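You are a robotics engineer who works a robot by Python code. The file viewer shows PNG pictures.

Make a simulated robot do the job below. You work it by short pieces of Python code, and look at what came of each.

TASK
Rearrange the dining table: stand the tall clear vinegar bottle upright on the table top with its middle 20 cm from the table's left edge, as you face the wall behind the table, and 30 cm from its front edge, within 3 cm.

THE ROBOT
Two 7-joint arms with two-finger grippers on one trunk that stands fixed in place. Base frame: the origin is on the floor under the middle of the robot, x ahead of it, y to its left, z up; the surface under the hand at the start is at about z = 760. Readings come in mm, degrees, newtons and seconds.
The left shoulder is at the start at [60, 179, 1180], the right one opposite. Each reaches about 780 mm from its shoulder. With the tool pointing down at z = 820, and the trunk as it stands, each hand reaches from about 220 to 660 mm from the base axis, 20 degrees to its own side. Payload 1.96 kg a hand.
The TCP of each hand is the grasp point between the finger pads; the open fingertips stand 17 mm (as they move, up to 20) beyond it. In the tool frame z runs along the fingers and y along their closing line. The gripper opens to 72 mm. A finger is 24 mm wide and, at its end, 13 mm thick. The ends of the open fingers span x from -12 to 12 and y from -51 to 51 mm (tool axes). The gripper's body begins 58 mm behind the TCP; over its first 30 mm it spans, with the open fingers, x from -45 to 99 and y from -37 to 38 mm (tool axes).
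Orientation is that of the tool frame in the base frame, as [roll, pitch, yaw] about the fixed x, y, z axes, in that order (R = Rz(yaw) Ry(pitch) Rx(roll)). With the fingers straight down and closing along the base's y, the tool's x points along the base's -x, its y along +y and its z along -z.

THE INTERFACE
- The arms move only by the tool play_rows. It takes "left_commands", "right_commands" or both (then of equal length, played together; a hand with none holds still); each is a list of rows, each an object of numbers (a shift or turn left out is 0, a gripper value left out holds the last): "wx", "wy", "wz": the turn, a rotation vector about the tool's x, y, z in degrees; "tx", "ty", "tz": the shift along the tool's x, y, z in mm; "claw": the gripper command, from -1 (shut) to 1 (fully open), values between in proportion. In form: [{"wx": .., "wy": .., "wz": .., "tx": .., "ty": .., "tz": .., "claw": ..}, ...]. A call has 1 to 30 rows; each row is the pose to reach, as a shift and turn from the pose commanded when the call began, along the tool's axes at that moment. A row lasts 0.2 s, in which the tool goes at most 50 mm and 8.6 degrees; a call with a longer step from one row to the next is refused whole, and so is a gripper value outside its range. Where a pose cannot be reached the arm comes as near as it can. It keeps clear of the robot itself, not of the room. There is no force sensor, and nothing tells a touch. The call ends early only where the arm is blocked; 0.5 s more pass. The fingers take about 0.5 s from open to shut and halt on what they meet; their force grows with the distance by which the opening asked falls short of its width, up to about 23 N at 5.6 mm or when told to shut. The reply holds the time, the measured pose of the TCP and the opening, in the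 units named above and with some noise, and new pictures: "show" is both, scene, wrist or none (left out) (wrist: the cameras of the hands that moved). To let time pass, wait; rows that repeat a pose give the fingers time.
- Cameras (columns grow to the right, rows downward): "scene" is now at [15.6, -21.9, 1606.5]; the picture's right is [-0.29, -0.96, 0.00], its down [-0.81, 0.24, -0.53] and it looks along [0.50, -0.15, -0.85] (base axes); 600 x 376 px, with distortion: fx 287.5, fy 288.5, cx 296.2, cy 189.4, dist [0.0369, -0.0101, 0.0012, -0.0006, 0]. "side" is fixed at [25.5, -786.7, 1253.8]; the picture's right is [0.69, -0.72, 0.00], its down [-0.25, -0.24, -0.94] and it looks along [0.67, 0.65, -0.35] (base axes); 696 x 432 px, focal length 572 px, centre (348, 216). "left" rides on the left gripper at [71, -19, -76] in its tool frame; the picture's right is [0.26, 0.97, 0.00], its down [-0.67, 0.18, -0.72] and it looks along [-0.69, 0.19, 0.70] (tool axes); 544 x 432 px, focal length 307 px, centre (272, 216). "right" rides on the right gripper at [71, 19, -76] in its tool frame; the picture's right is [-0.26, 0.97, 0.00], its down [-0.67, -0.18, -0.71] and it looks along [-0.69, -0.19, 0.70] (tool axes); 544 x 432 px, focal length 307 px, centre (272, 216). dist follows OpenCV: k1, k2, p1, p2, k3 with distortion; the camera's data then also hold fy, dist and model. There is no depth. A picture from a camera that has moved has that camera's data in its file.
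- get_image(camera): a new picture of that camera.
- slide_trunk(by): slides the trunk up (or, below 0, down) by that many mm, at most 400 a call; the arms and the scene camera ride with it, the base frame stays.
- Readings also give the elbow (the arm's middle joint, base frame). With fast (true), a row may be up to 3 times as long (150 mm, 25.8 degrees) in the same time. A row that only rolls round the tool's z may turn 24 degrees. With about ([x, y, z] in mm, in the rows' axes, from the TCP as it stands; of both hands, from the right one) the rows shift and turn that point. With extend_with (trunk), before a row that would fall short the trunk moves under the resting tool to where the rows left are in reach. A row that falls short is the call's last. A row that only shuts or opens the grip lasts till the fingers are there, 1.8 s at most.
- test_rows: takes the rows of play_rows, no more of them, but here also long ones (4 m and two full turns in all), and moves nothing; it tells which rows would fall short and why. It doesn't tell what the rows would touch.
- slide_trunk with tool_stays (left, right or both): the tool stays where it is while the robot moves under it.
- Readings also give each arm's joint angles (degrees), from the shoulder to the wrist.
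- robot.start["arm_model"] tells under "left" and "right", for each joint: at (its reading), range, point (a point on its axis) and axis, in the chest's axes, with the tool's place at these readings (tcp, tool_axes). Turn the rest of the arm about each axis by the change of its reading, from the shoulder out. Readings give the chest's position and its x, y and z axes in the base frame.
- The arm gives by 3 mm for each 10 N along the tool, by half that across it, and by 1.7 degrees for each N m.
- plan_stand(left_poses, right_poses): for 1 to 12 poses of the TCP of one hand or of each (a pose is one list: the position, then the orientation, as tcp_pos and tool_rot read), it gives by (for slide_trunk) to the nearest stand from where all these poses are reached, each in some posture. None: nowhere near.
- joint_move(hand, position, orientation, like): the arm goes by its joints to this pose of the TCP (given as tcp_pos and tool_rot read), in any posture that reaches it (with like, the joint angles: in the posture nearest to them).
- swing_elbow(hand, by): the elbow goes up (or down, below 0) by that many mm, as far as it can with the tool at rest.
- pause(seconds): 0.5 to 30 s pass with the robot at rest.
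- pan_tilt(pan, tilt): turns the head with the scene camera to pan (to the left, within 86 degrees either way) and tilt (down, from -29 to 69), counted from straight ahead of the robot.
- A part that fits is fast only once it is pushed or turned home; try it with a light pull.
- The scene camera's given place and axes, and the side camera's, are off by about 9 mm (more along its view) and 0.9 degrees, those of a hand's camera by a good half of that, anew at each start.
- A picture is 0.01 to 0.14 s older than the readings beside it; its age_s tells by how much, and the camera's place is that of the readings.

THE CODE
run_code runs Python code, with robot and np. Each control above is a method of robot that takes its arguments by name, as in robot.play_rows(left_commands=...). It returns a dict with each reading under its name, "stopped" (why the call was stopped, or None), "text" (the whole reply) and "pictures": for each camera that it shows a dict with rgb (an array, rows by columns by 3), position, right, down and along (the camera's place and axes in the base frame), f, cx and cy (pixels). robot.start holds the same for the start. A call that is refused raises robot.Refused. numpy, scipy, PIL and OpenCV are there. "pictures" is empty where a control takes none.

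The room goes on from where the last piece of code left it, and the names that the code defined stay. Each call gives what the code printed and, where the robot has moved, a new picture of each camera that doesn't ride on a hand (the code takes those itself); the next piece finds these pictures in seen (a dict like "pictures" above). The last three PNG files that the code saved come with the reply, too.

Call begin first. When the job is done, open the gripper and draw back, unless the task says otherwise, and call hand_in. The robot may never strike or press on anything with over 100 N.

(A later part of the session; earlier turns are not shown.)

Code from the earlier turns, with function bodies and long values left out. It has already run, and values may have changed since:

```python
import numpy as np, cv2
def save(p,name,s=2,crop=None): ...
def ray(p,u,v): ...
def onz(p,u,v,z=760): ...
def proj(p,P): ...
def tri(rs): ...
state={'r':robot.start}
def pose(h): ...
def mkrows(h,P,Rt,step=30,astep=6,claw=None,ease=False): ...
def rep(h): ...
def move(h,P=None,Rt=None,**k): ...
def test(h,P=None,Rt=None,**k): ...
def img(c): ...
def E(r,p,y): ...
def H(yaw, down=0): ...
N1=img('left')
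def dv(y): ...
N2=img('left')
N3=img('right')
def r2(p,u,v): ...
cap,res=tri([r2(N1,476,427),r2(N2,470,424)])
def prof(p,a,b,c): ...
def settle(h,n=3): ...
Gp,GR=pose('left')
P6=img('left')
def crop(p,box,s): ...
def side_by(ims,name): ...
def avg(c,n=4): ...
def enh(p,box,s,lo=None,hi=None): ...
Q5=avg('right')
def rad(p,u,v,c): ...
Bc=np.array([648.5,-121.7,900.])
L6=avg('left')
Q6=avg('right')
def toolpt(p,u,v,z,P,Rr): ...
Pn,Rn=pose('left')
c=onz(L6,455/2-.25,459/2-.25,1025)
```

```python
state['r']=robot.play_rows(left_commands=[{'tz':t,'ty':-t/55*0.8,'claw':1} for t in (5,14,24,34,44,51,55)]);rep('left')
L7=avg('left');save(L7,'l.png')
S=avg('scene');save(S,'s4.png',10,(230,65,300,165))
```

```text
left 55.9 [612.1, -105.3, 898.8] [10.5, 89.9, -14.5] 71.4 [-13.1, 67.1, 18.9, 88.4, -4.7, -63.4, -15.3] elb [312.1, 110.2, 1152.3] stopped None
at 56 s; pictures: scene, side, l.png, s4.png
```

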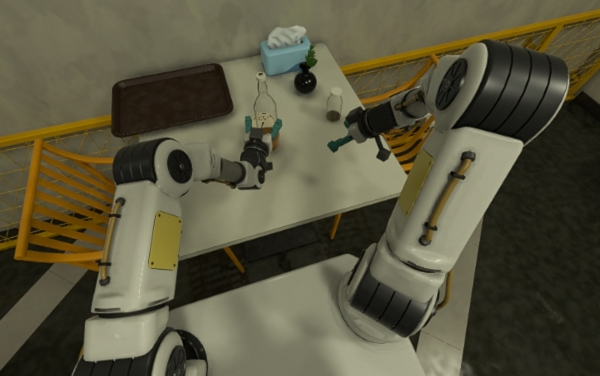

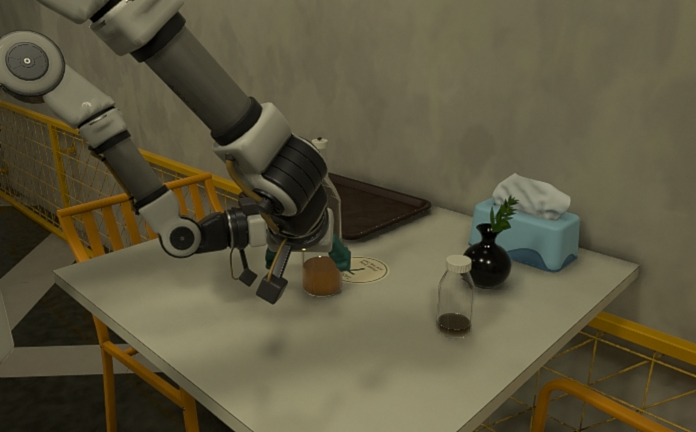

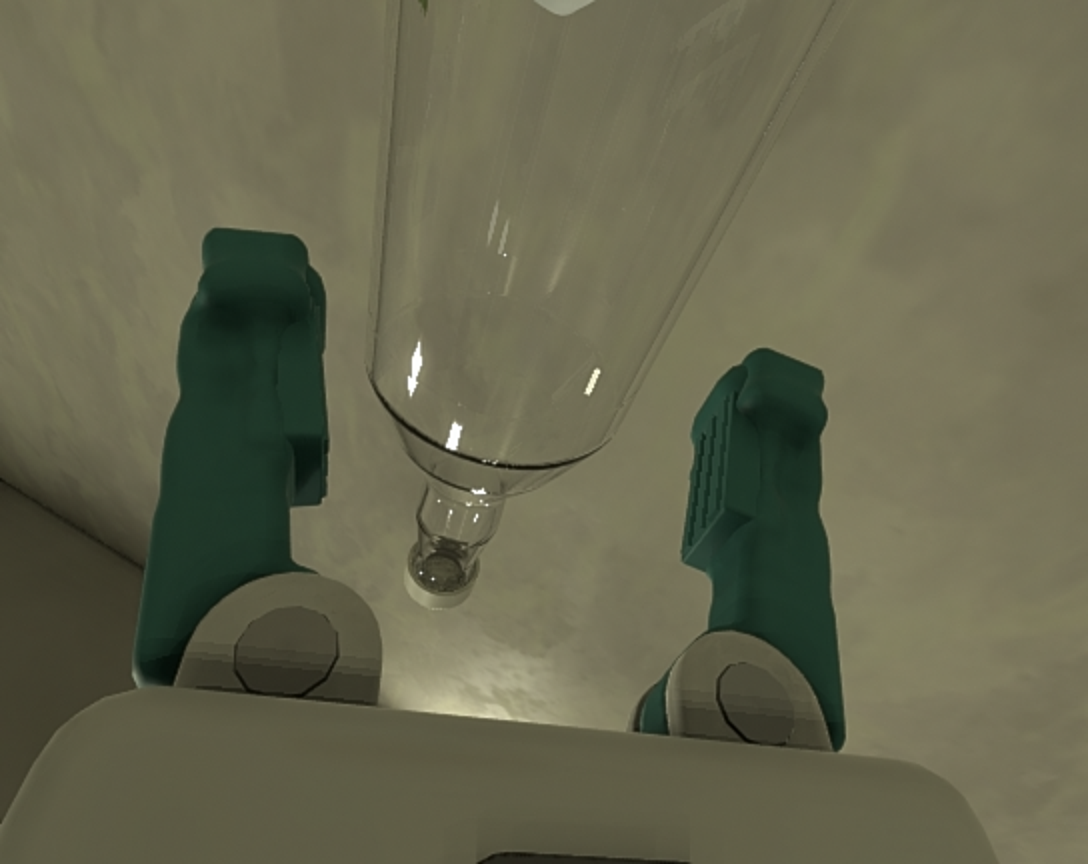

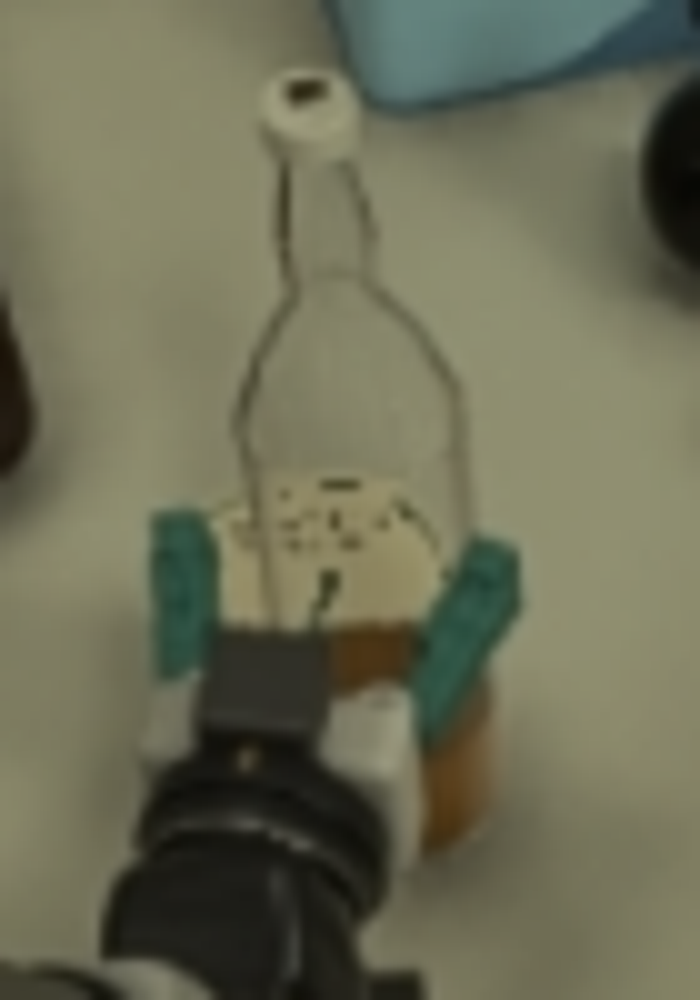

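```python
Pn,Rn=pose('left')
print('now cap',toolpt(L7,441/2-.25,574/2-.25,1025,Pn,Rn))
c=onz(L7,441/2-.25,574/2-.25,1025)
print([rad(L7,u,v,c) for u,v in [(366,365),(612,438),(388,0),(848,0),(377,180),(735,210)]])
state['r']=robot.play_rows(left_commands=[{'tz':t,'claw':1} for t in (4,10,16,21,25)]);rep('left')
L8=avg('left');save(L8,'l.png')
Q8=avg('right');save(Q8,'r.png',4,(220,30,460,300))
```

```text
now cap [-126.1   -6.4   43.3]
[(31.8, 929), (-32.8, 929), (32.9, 854), (-34.5, 835), (32.5, 883), (-33.9, 867)]
left 57.3 [634.6, -117.1, 897.8] [-141.1, 90.0, -166.0] 71.4 [-14.3, 70.0, 18.7, 80.7, -4.6, -58.7, -15.2] elb [313.3, 101.9, 1137.6] stopped None
at 57 s; pictures: scene, side, l.png, r.png
```

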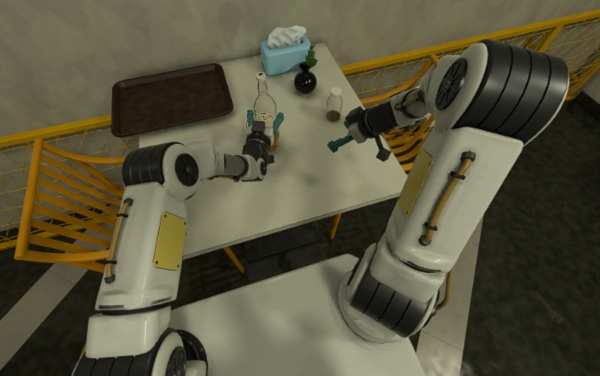

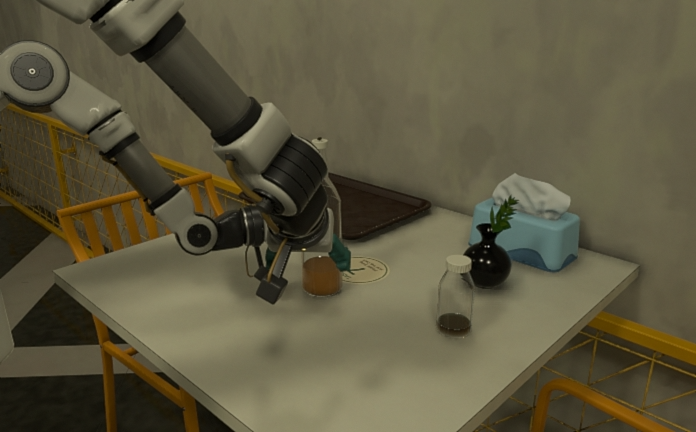

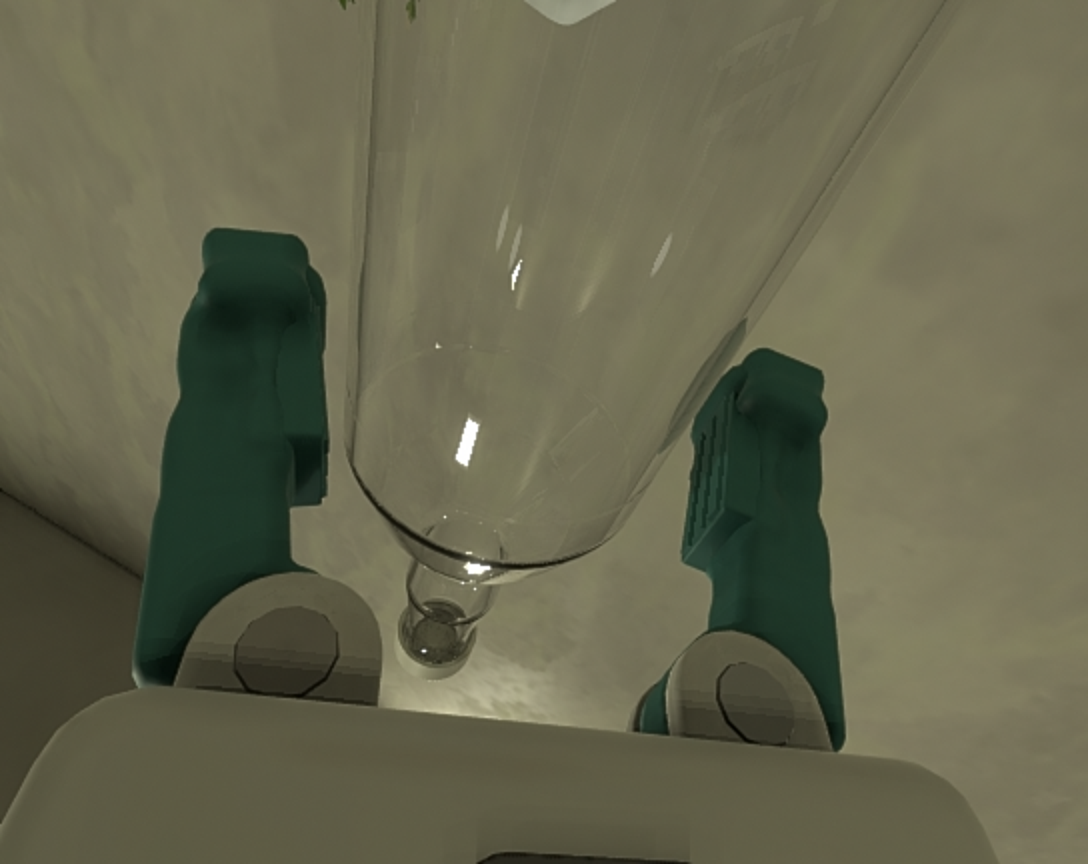

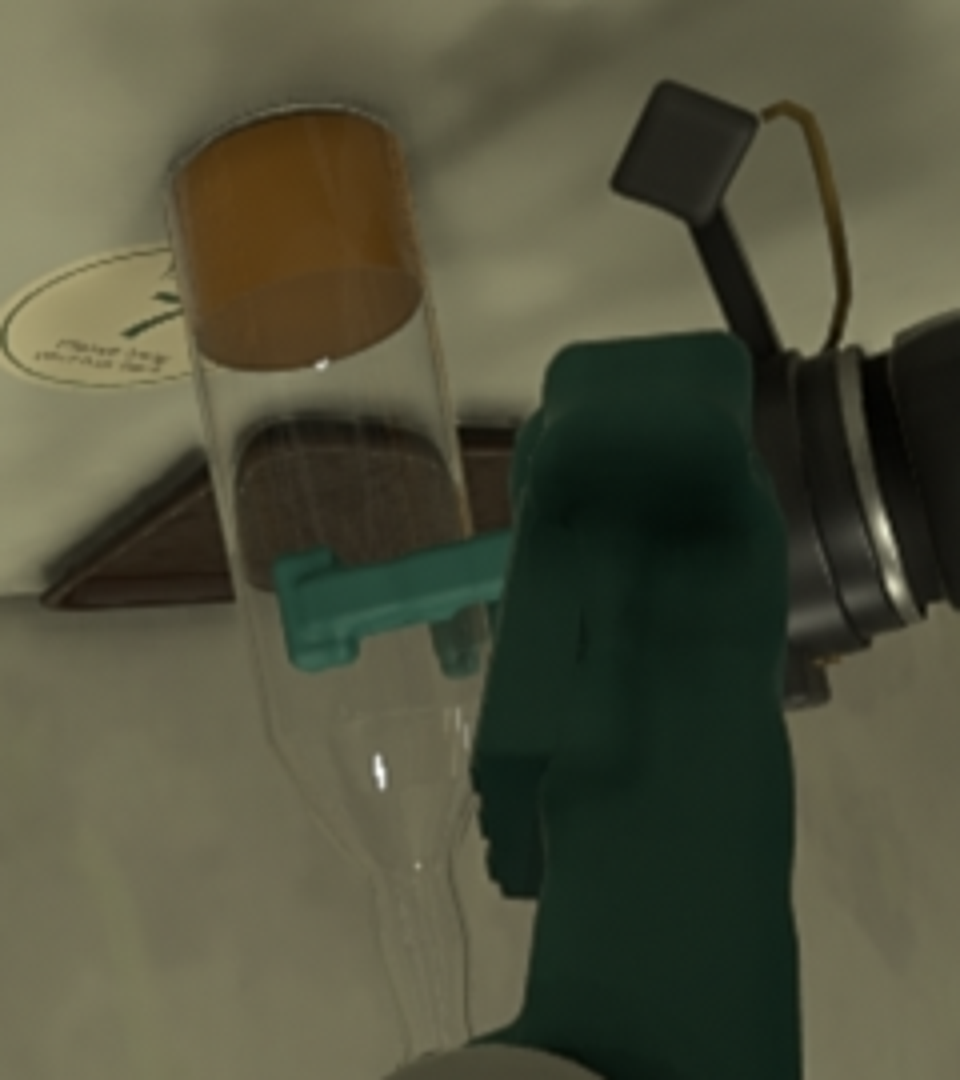

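```python
state['r']=robot.play_rows(left_commands=[{'tz':t,'claw':1} for t in (4,9,14,18,21)]);rep('left')
L9=avg('left');save(L9,'l.png')
Q9=avg('right');save(Q9,'r.png',4,(220,30,460,300))
```

```text
left 58.8 [653.5, -124.9, 899.2] [56.9, 89.9, 32.0] 71.8 [-15.4, 72.8, 18.6, 73.8, -4.5, -54.8, -15.2] elb [313.0, 97.1, 1125.4] stopped None
at 59 s; pictures: scene, side, l.png, r.png
```

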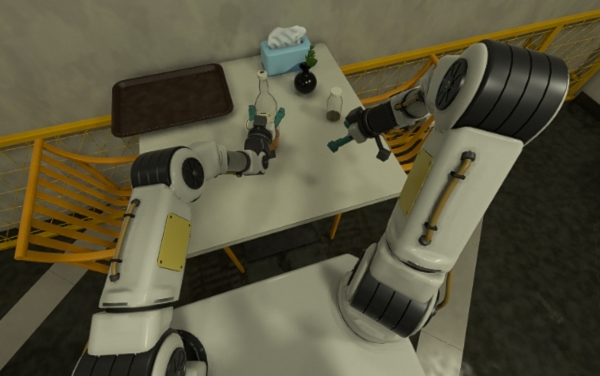

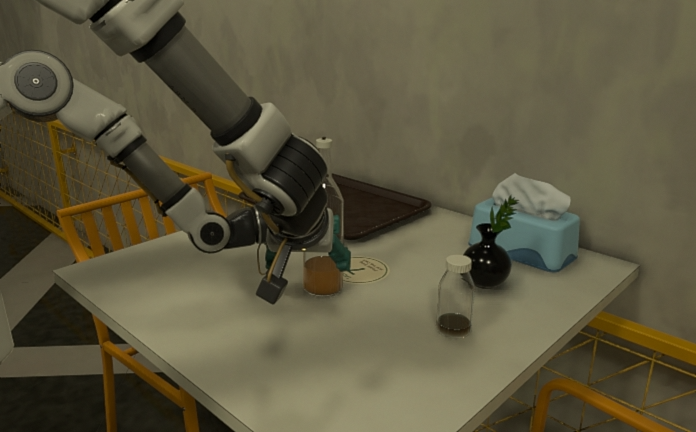

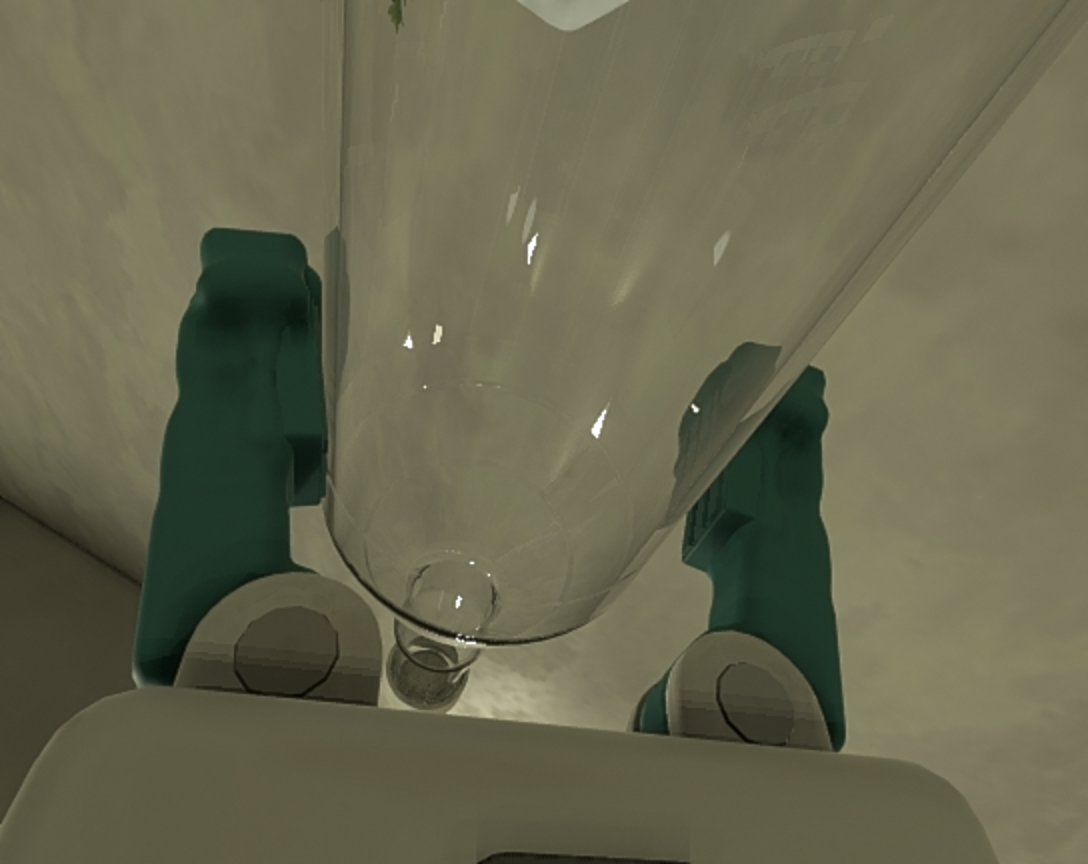

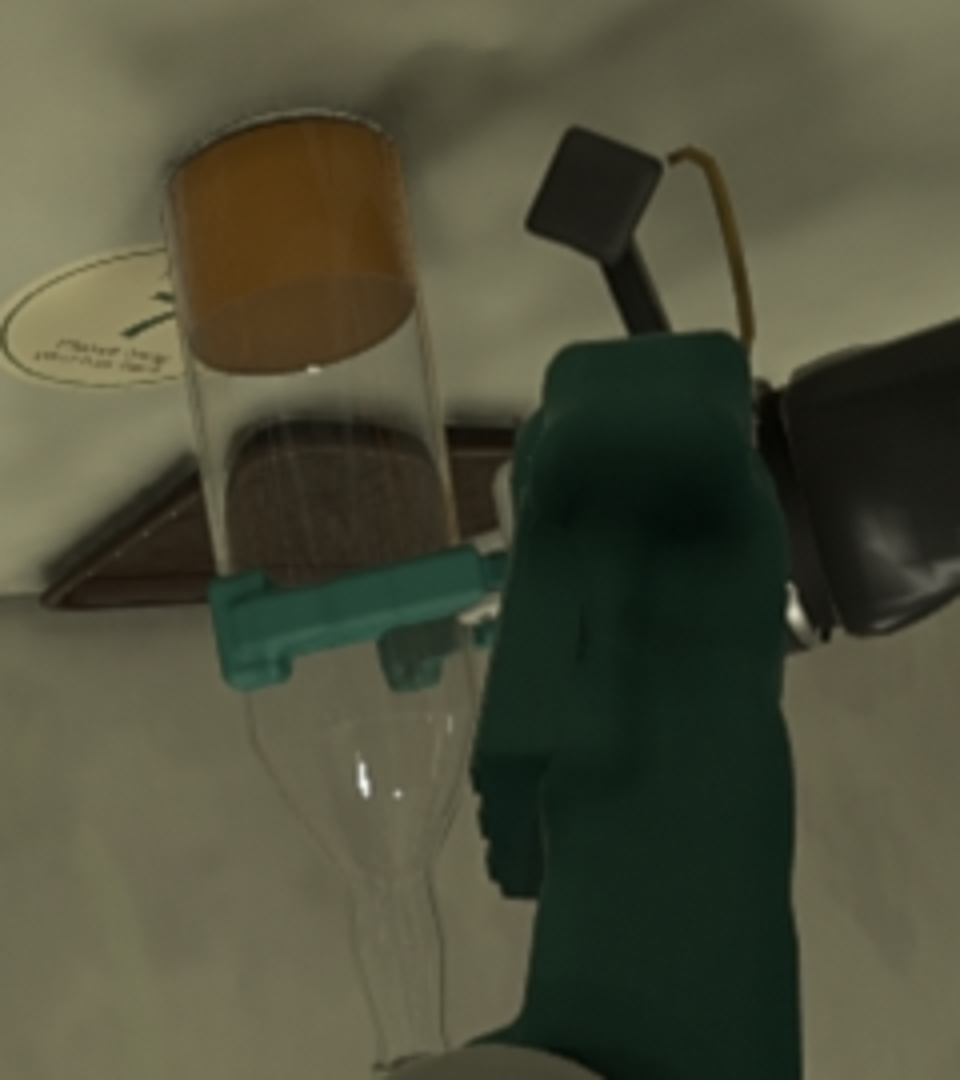

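```python
state['r']=robot.play_rows(left_commands=[{'tz':-t,'claw':1} for t in (1.5,3,5,7.5,10,12)]);rep('left')
L10=avg('left');save(L10,'l.png')
Q10=avg('right');side_by([crop(p,(250,40,350,300),4) for p in (Q6,Q9,Q10)],'r.png')
```

```text
left 60.3 [643.2, -119.2, 899.5] [8.7, 90.0, -16.3] 71.6 [-14.7, 71.1, 18.6, 78.0, -4.6, -57.2, -15.1] elb [313.2, 99.5, 1134.5] stopped None
at 60 s; pictures: scene, side, l.png, r.png
```

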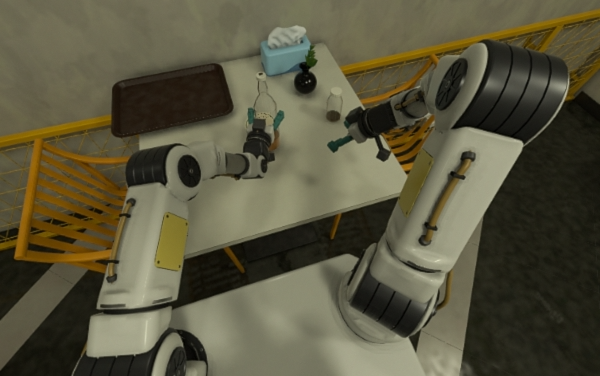

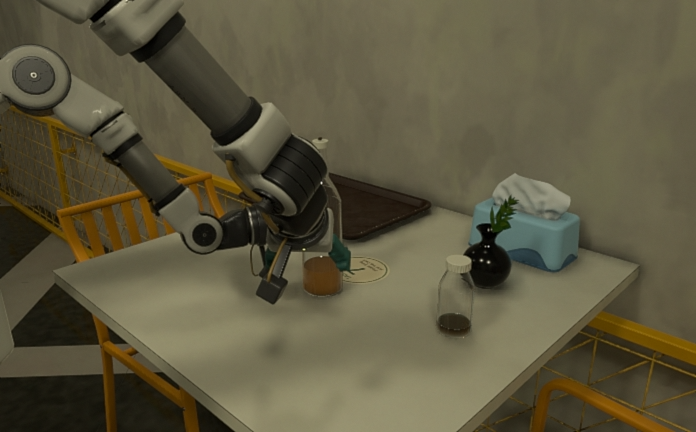

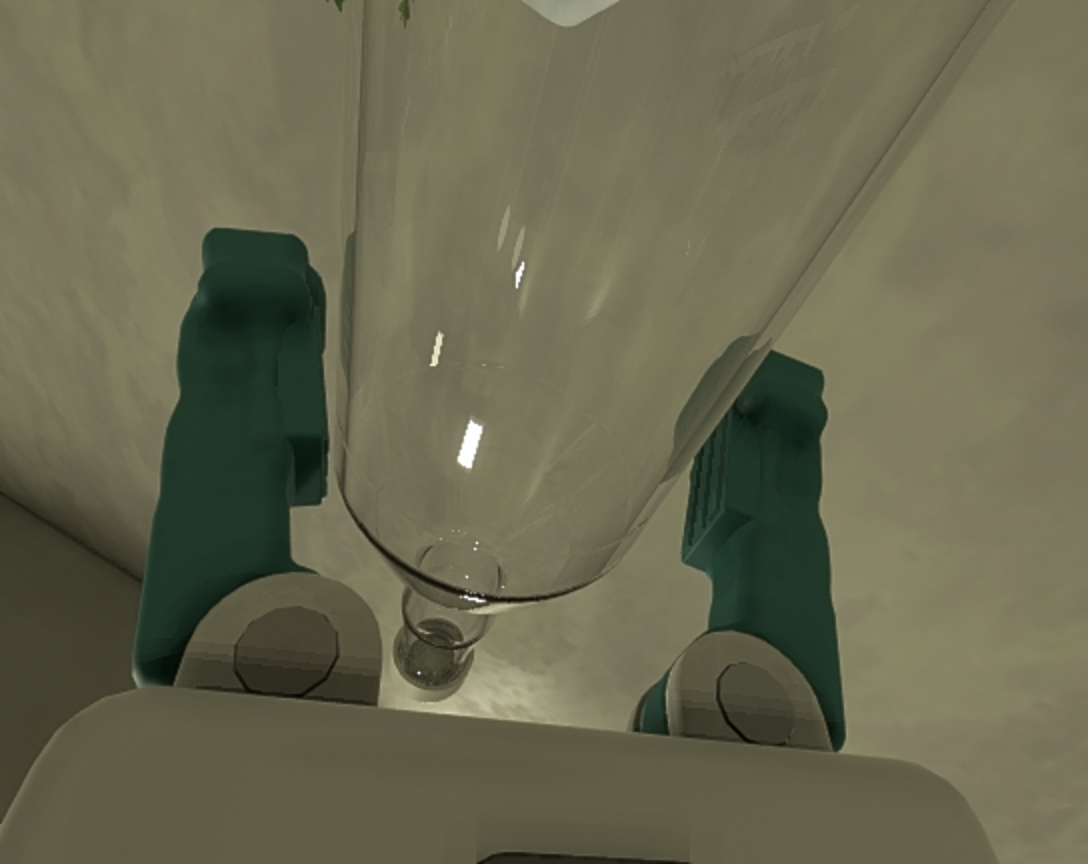

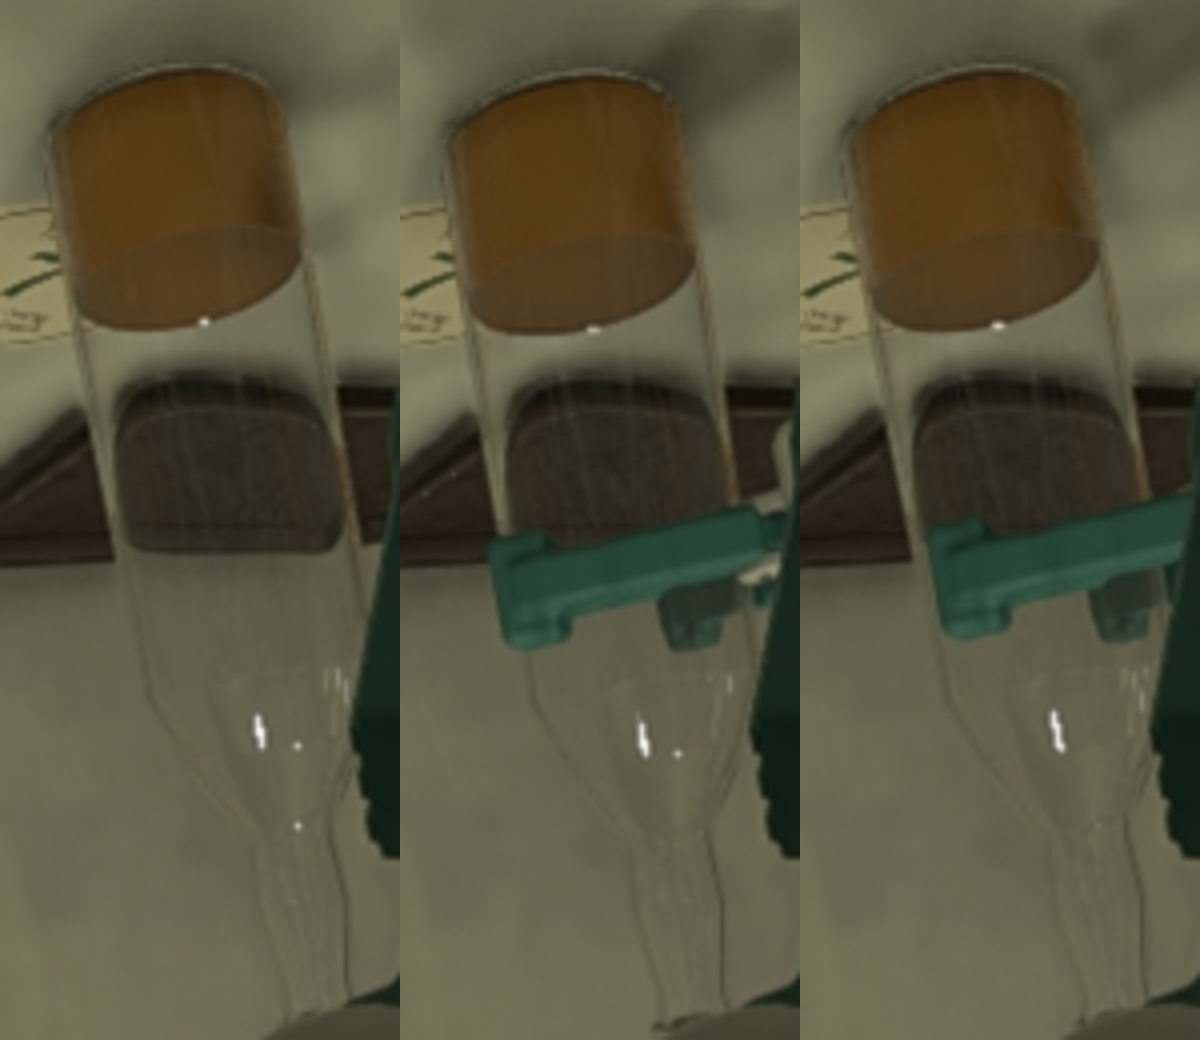

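```python
cl=lambda w: -1+2*w/72
state['r']=robot.play_rows(left_commands=[{'claw':cl(64)}]*2);rep('left')
L11=avg('left');save(L11,'l.png')
Q11=avg('right');side_by([crop(p,(250,40,350,300),4) for p in (Q6,Q10,Q11)],'r.png')
```

```text
left 61.1 [643.7, -118.9, 899.4] [-62.2, 90.0, -87.2] 66.8 [-14.7, 71.1, 18.6, 77.8, -4.6, -57.0, -15.1] elb [313.2, 99.5, 1134.5] stopped None
at 61 s; pictures: scene, side, l.png, r.png
```

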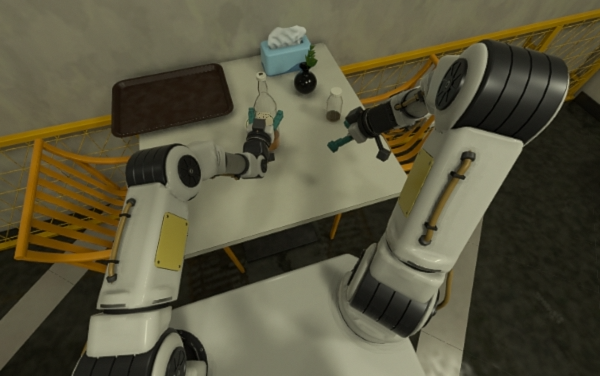

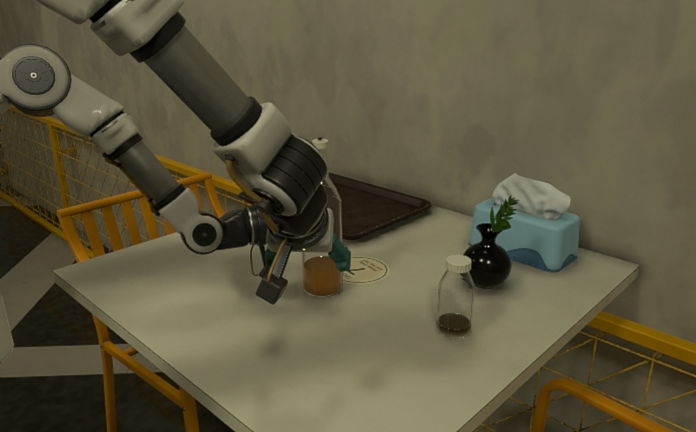

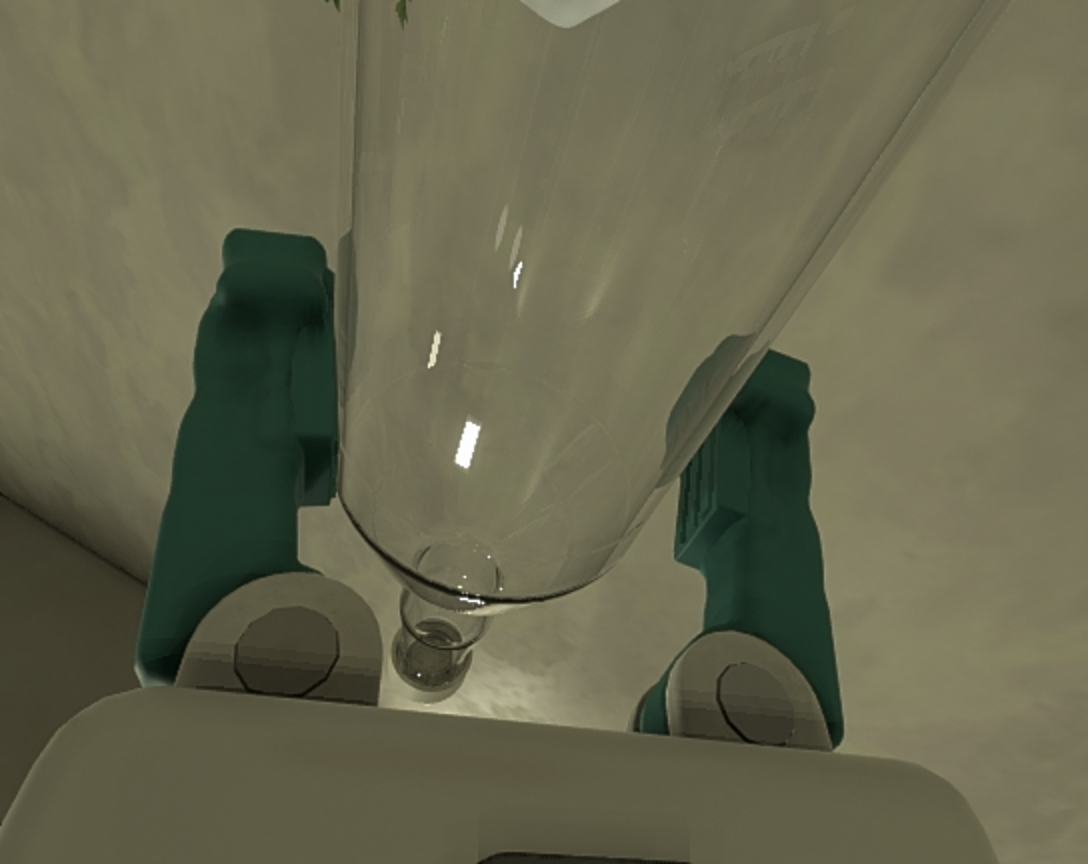

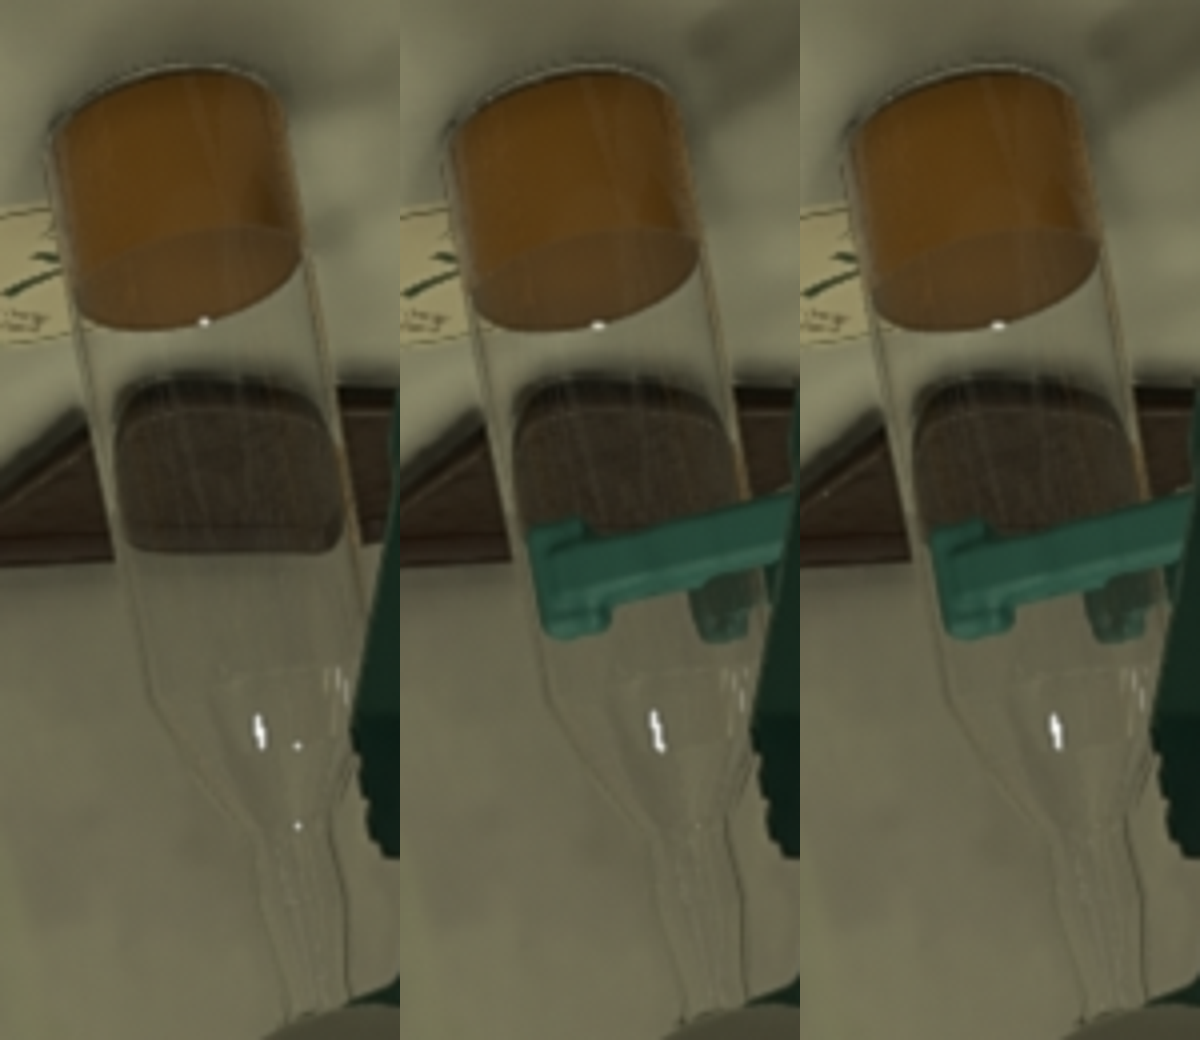

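```python
state['r']=robot.play_rows(left_commands=[{'claw':cl(57)}]*2);rep('left')
state['r']=robot.pause(seconds=1.0);rep('left')
L12=avg('left');Q12=avg('right')
w=state['r']['left_gripper_width']
Gp,GR=pose('left')
if w>63.5:
    state['r']=robot.play_rows(left_commands=[{'tx':-t} for t in (1,3,5,7,9,10)]);rep('left')
    state['r']=robot.pause(seconds=1.0);rep('left')
L13=avg('left');Q13=avg('right')
side_by([crop(p,(140,100,440,380),2.5) for p in (L12,L13)],'l.png')
side_by([crop(p,(250,40,350,300),4) for p in (Q11,Q12,Q13)],'r.png')
```

```text
left 62.1 [643.7, -118.9, 899.4] [-38.0, 89.9, -62.9] 66.5 [-14.7, 71.1, 18.6, 77.8, -4.6, -57.0, -15.1] elb [311.7, 98.9, 1133.9] stopped None
left 63.1 [643.7, -119.1, 899.4] [124.7, 89.9, 99.7] 66.5 [-14.8, 71.1, 18.6, 77.8, -4.5, -56.9, -15.2] elb [313.2, 99.4, 1137.0] stopped None
left 64.6 [641.4, -119.1, 909.6] [168.0, 89.7, 143.1] 66.5 [-14.4, 68.9, 18.8, 79.8, -4.0, -56.6, -15.4] elb [314.3, 105.8, 1144.3] stopped None
left 65.6 [641.5, -119.3, 909.4] [164.7, 89.6, 139.8] 66.5 [-14.4, 69.0, 18.8, 79.8, -4.0, -56.6, -15.4] elb [314.3, 105.8, 1144.3] stopped None
at 66 s; pictures: scene, side, l.png, r.png
```

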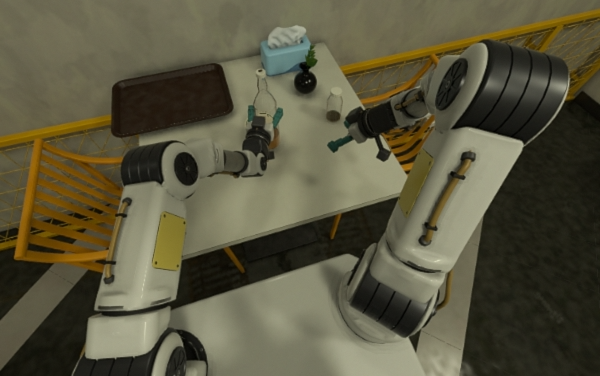

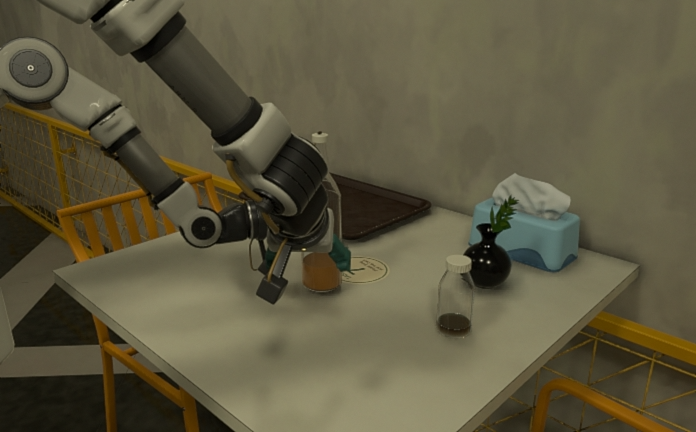

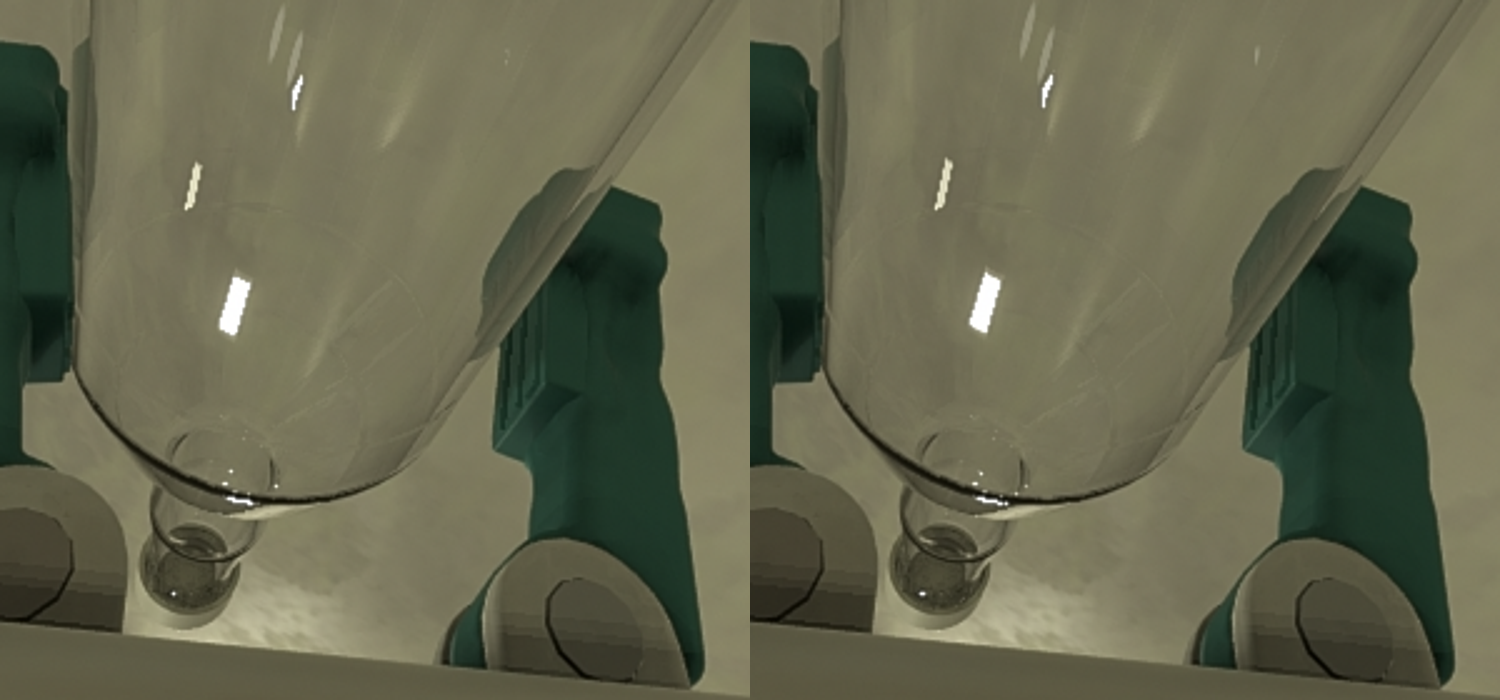

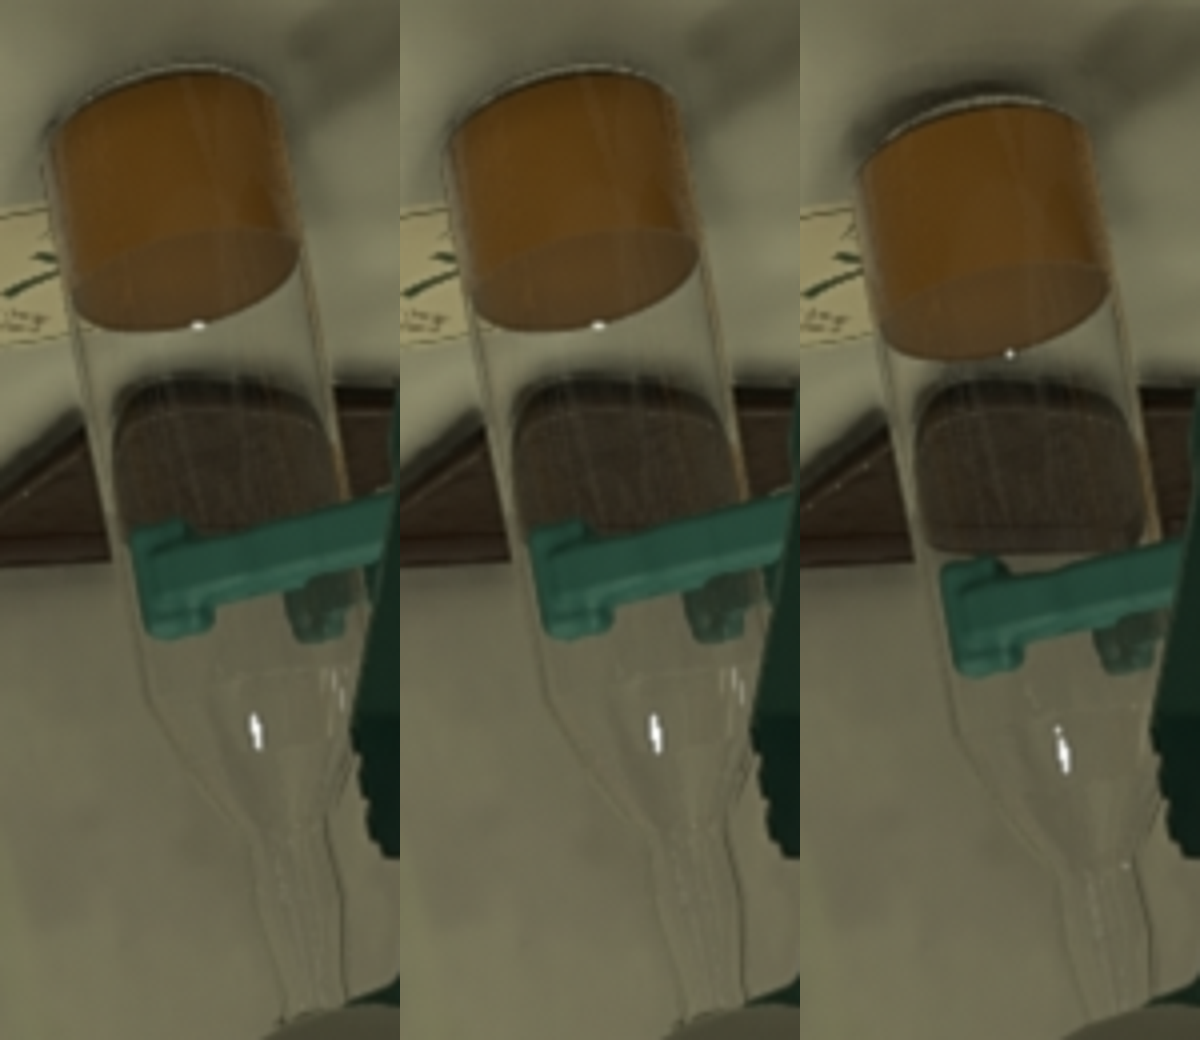

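```python
T=np.array([645,100,0.]); TP=T-dv(-25)*5.5
state['r']=robot.play_rows(left_commands=[{'tx':-t} for t in (2,5,8,10)]);rep('left')
test('left',TP+[0,0,919],H(-25,0),step=14,ease=True)
move('left',np.array([640,-10,919]),H(-25,0),step=12,ease=True)
L14=avg('left',2)
side_by([crop(p,(140,100,440,380),2.5) for p in (L12,L14)],'l.png')
```

```text
left 66.6 [642.7, -119.0, 918.1] [166.2, 89.7, 141.4] 66.5 [-14.2, 67.4, 19.0, 80.6, -3.6, -55.8, -15.6] elb [310.6, 104.5, 1151.9] stopped None
every row is in reach
left 69.9 [639.5, -10.9, 919.2] [-12.4, 89.6, -37.8] 66.5 [-2.9, 61.4, 14.4, 93.4, -17.1, -62.3, -4.8] elb [311.6, 156.1, 1179.7] stopped None
at 70 s; pictures: scene, side, l.png
```

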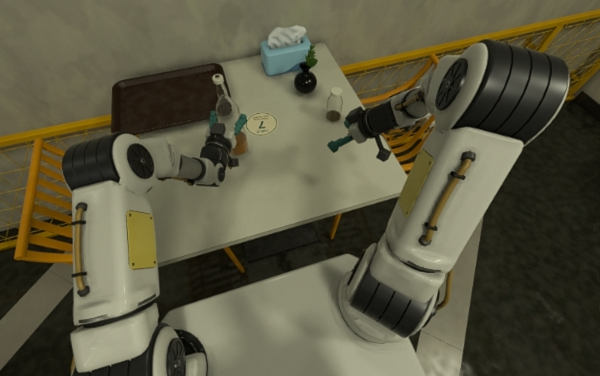

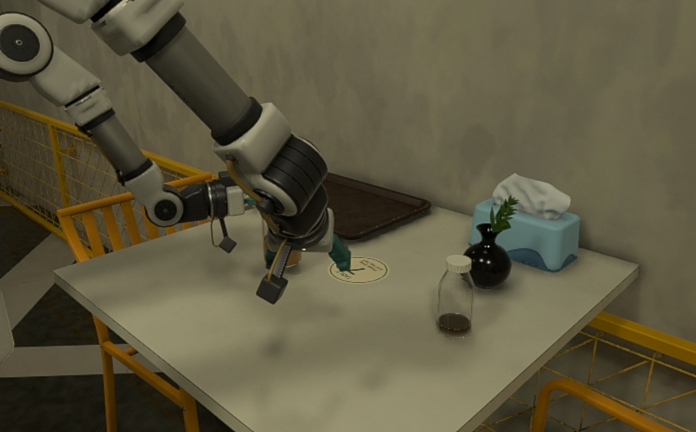

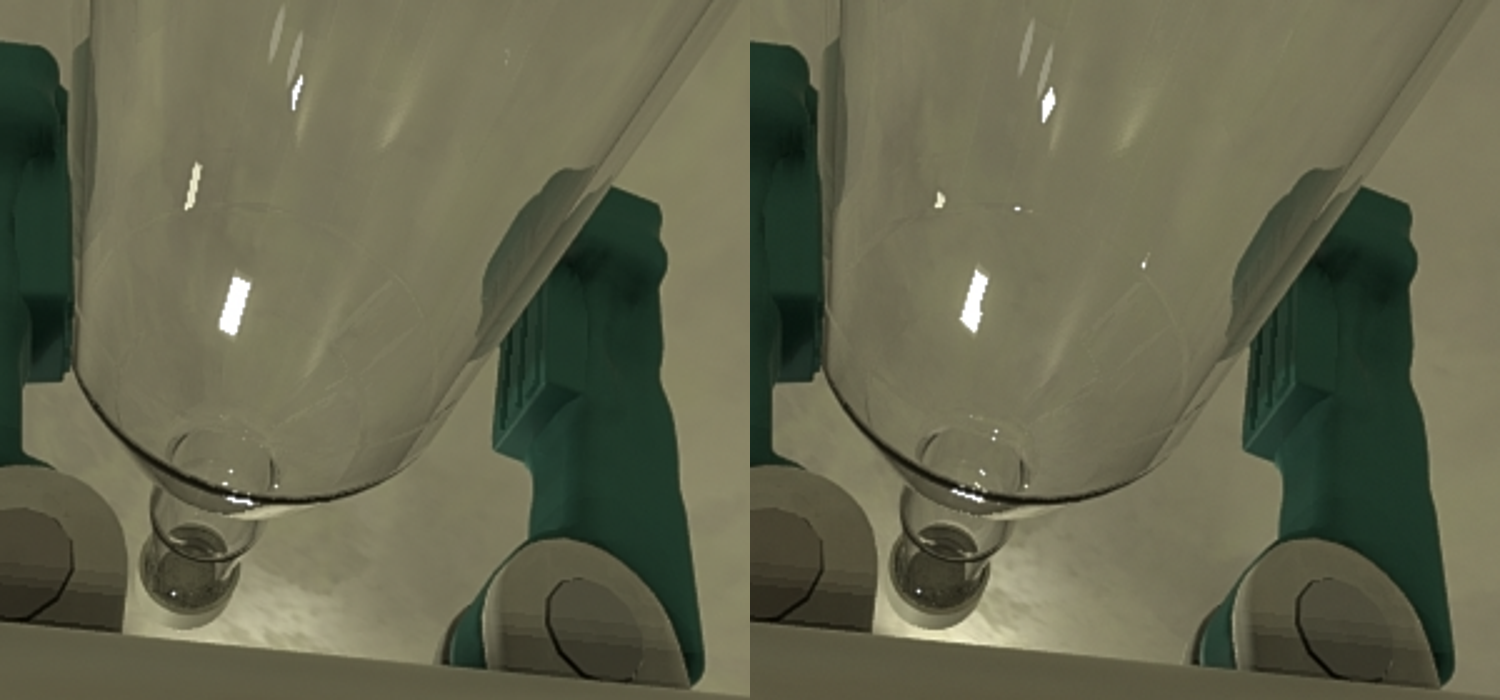

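```python
move('left',TP+[0,0,917],H(-25,0),step=12,ease=True)
move('right',[520,-150,935],H(58,55),step=25,astep=5)
L15=avg('left',2);Q15=avg('right',2)
side_by([crop(p,(140,100,440,380),2.5) for p in (L12,L15)],'l.png');save(Q15,'r.png')
```

```text
left 73.7 [641.1, 102.4, 916.9] [-105.8, 89.9, -130.6] 66.5 [7.6, 59.1, 8.3, 97.2, -30.8, -65.8, 5.9] elb [308.7, 207.5, 1189.3] stopped None
right 75.5 [519.7, -150.3, 937.4] [-179.9, 34.9, -122.3] 71.8 [26.0, 31.2, 20.3, 107.1, 39.4, 35.3, -98.5] elb [216.2, -240.4, 1295.8] stopped None
at 75 s; pictures: scene, side, l.png, r.png
```

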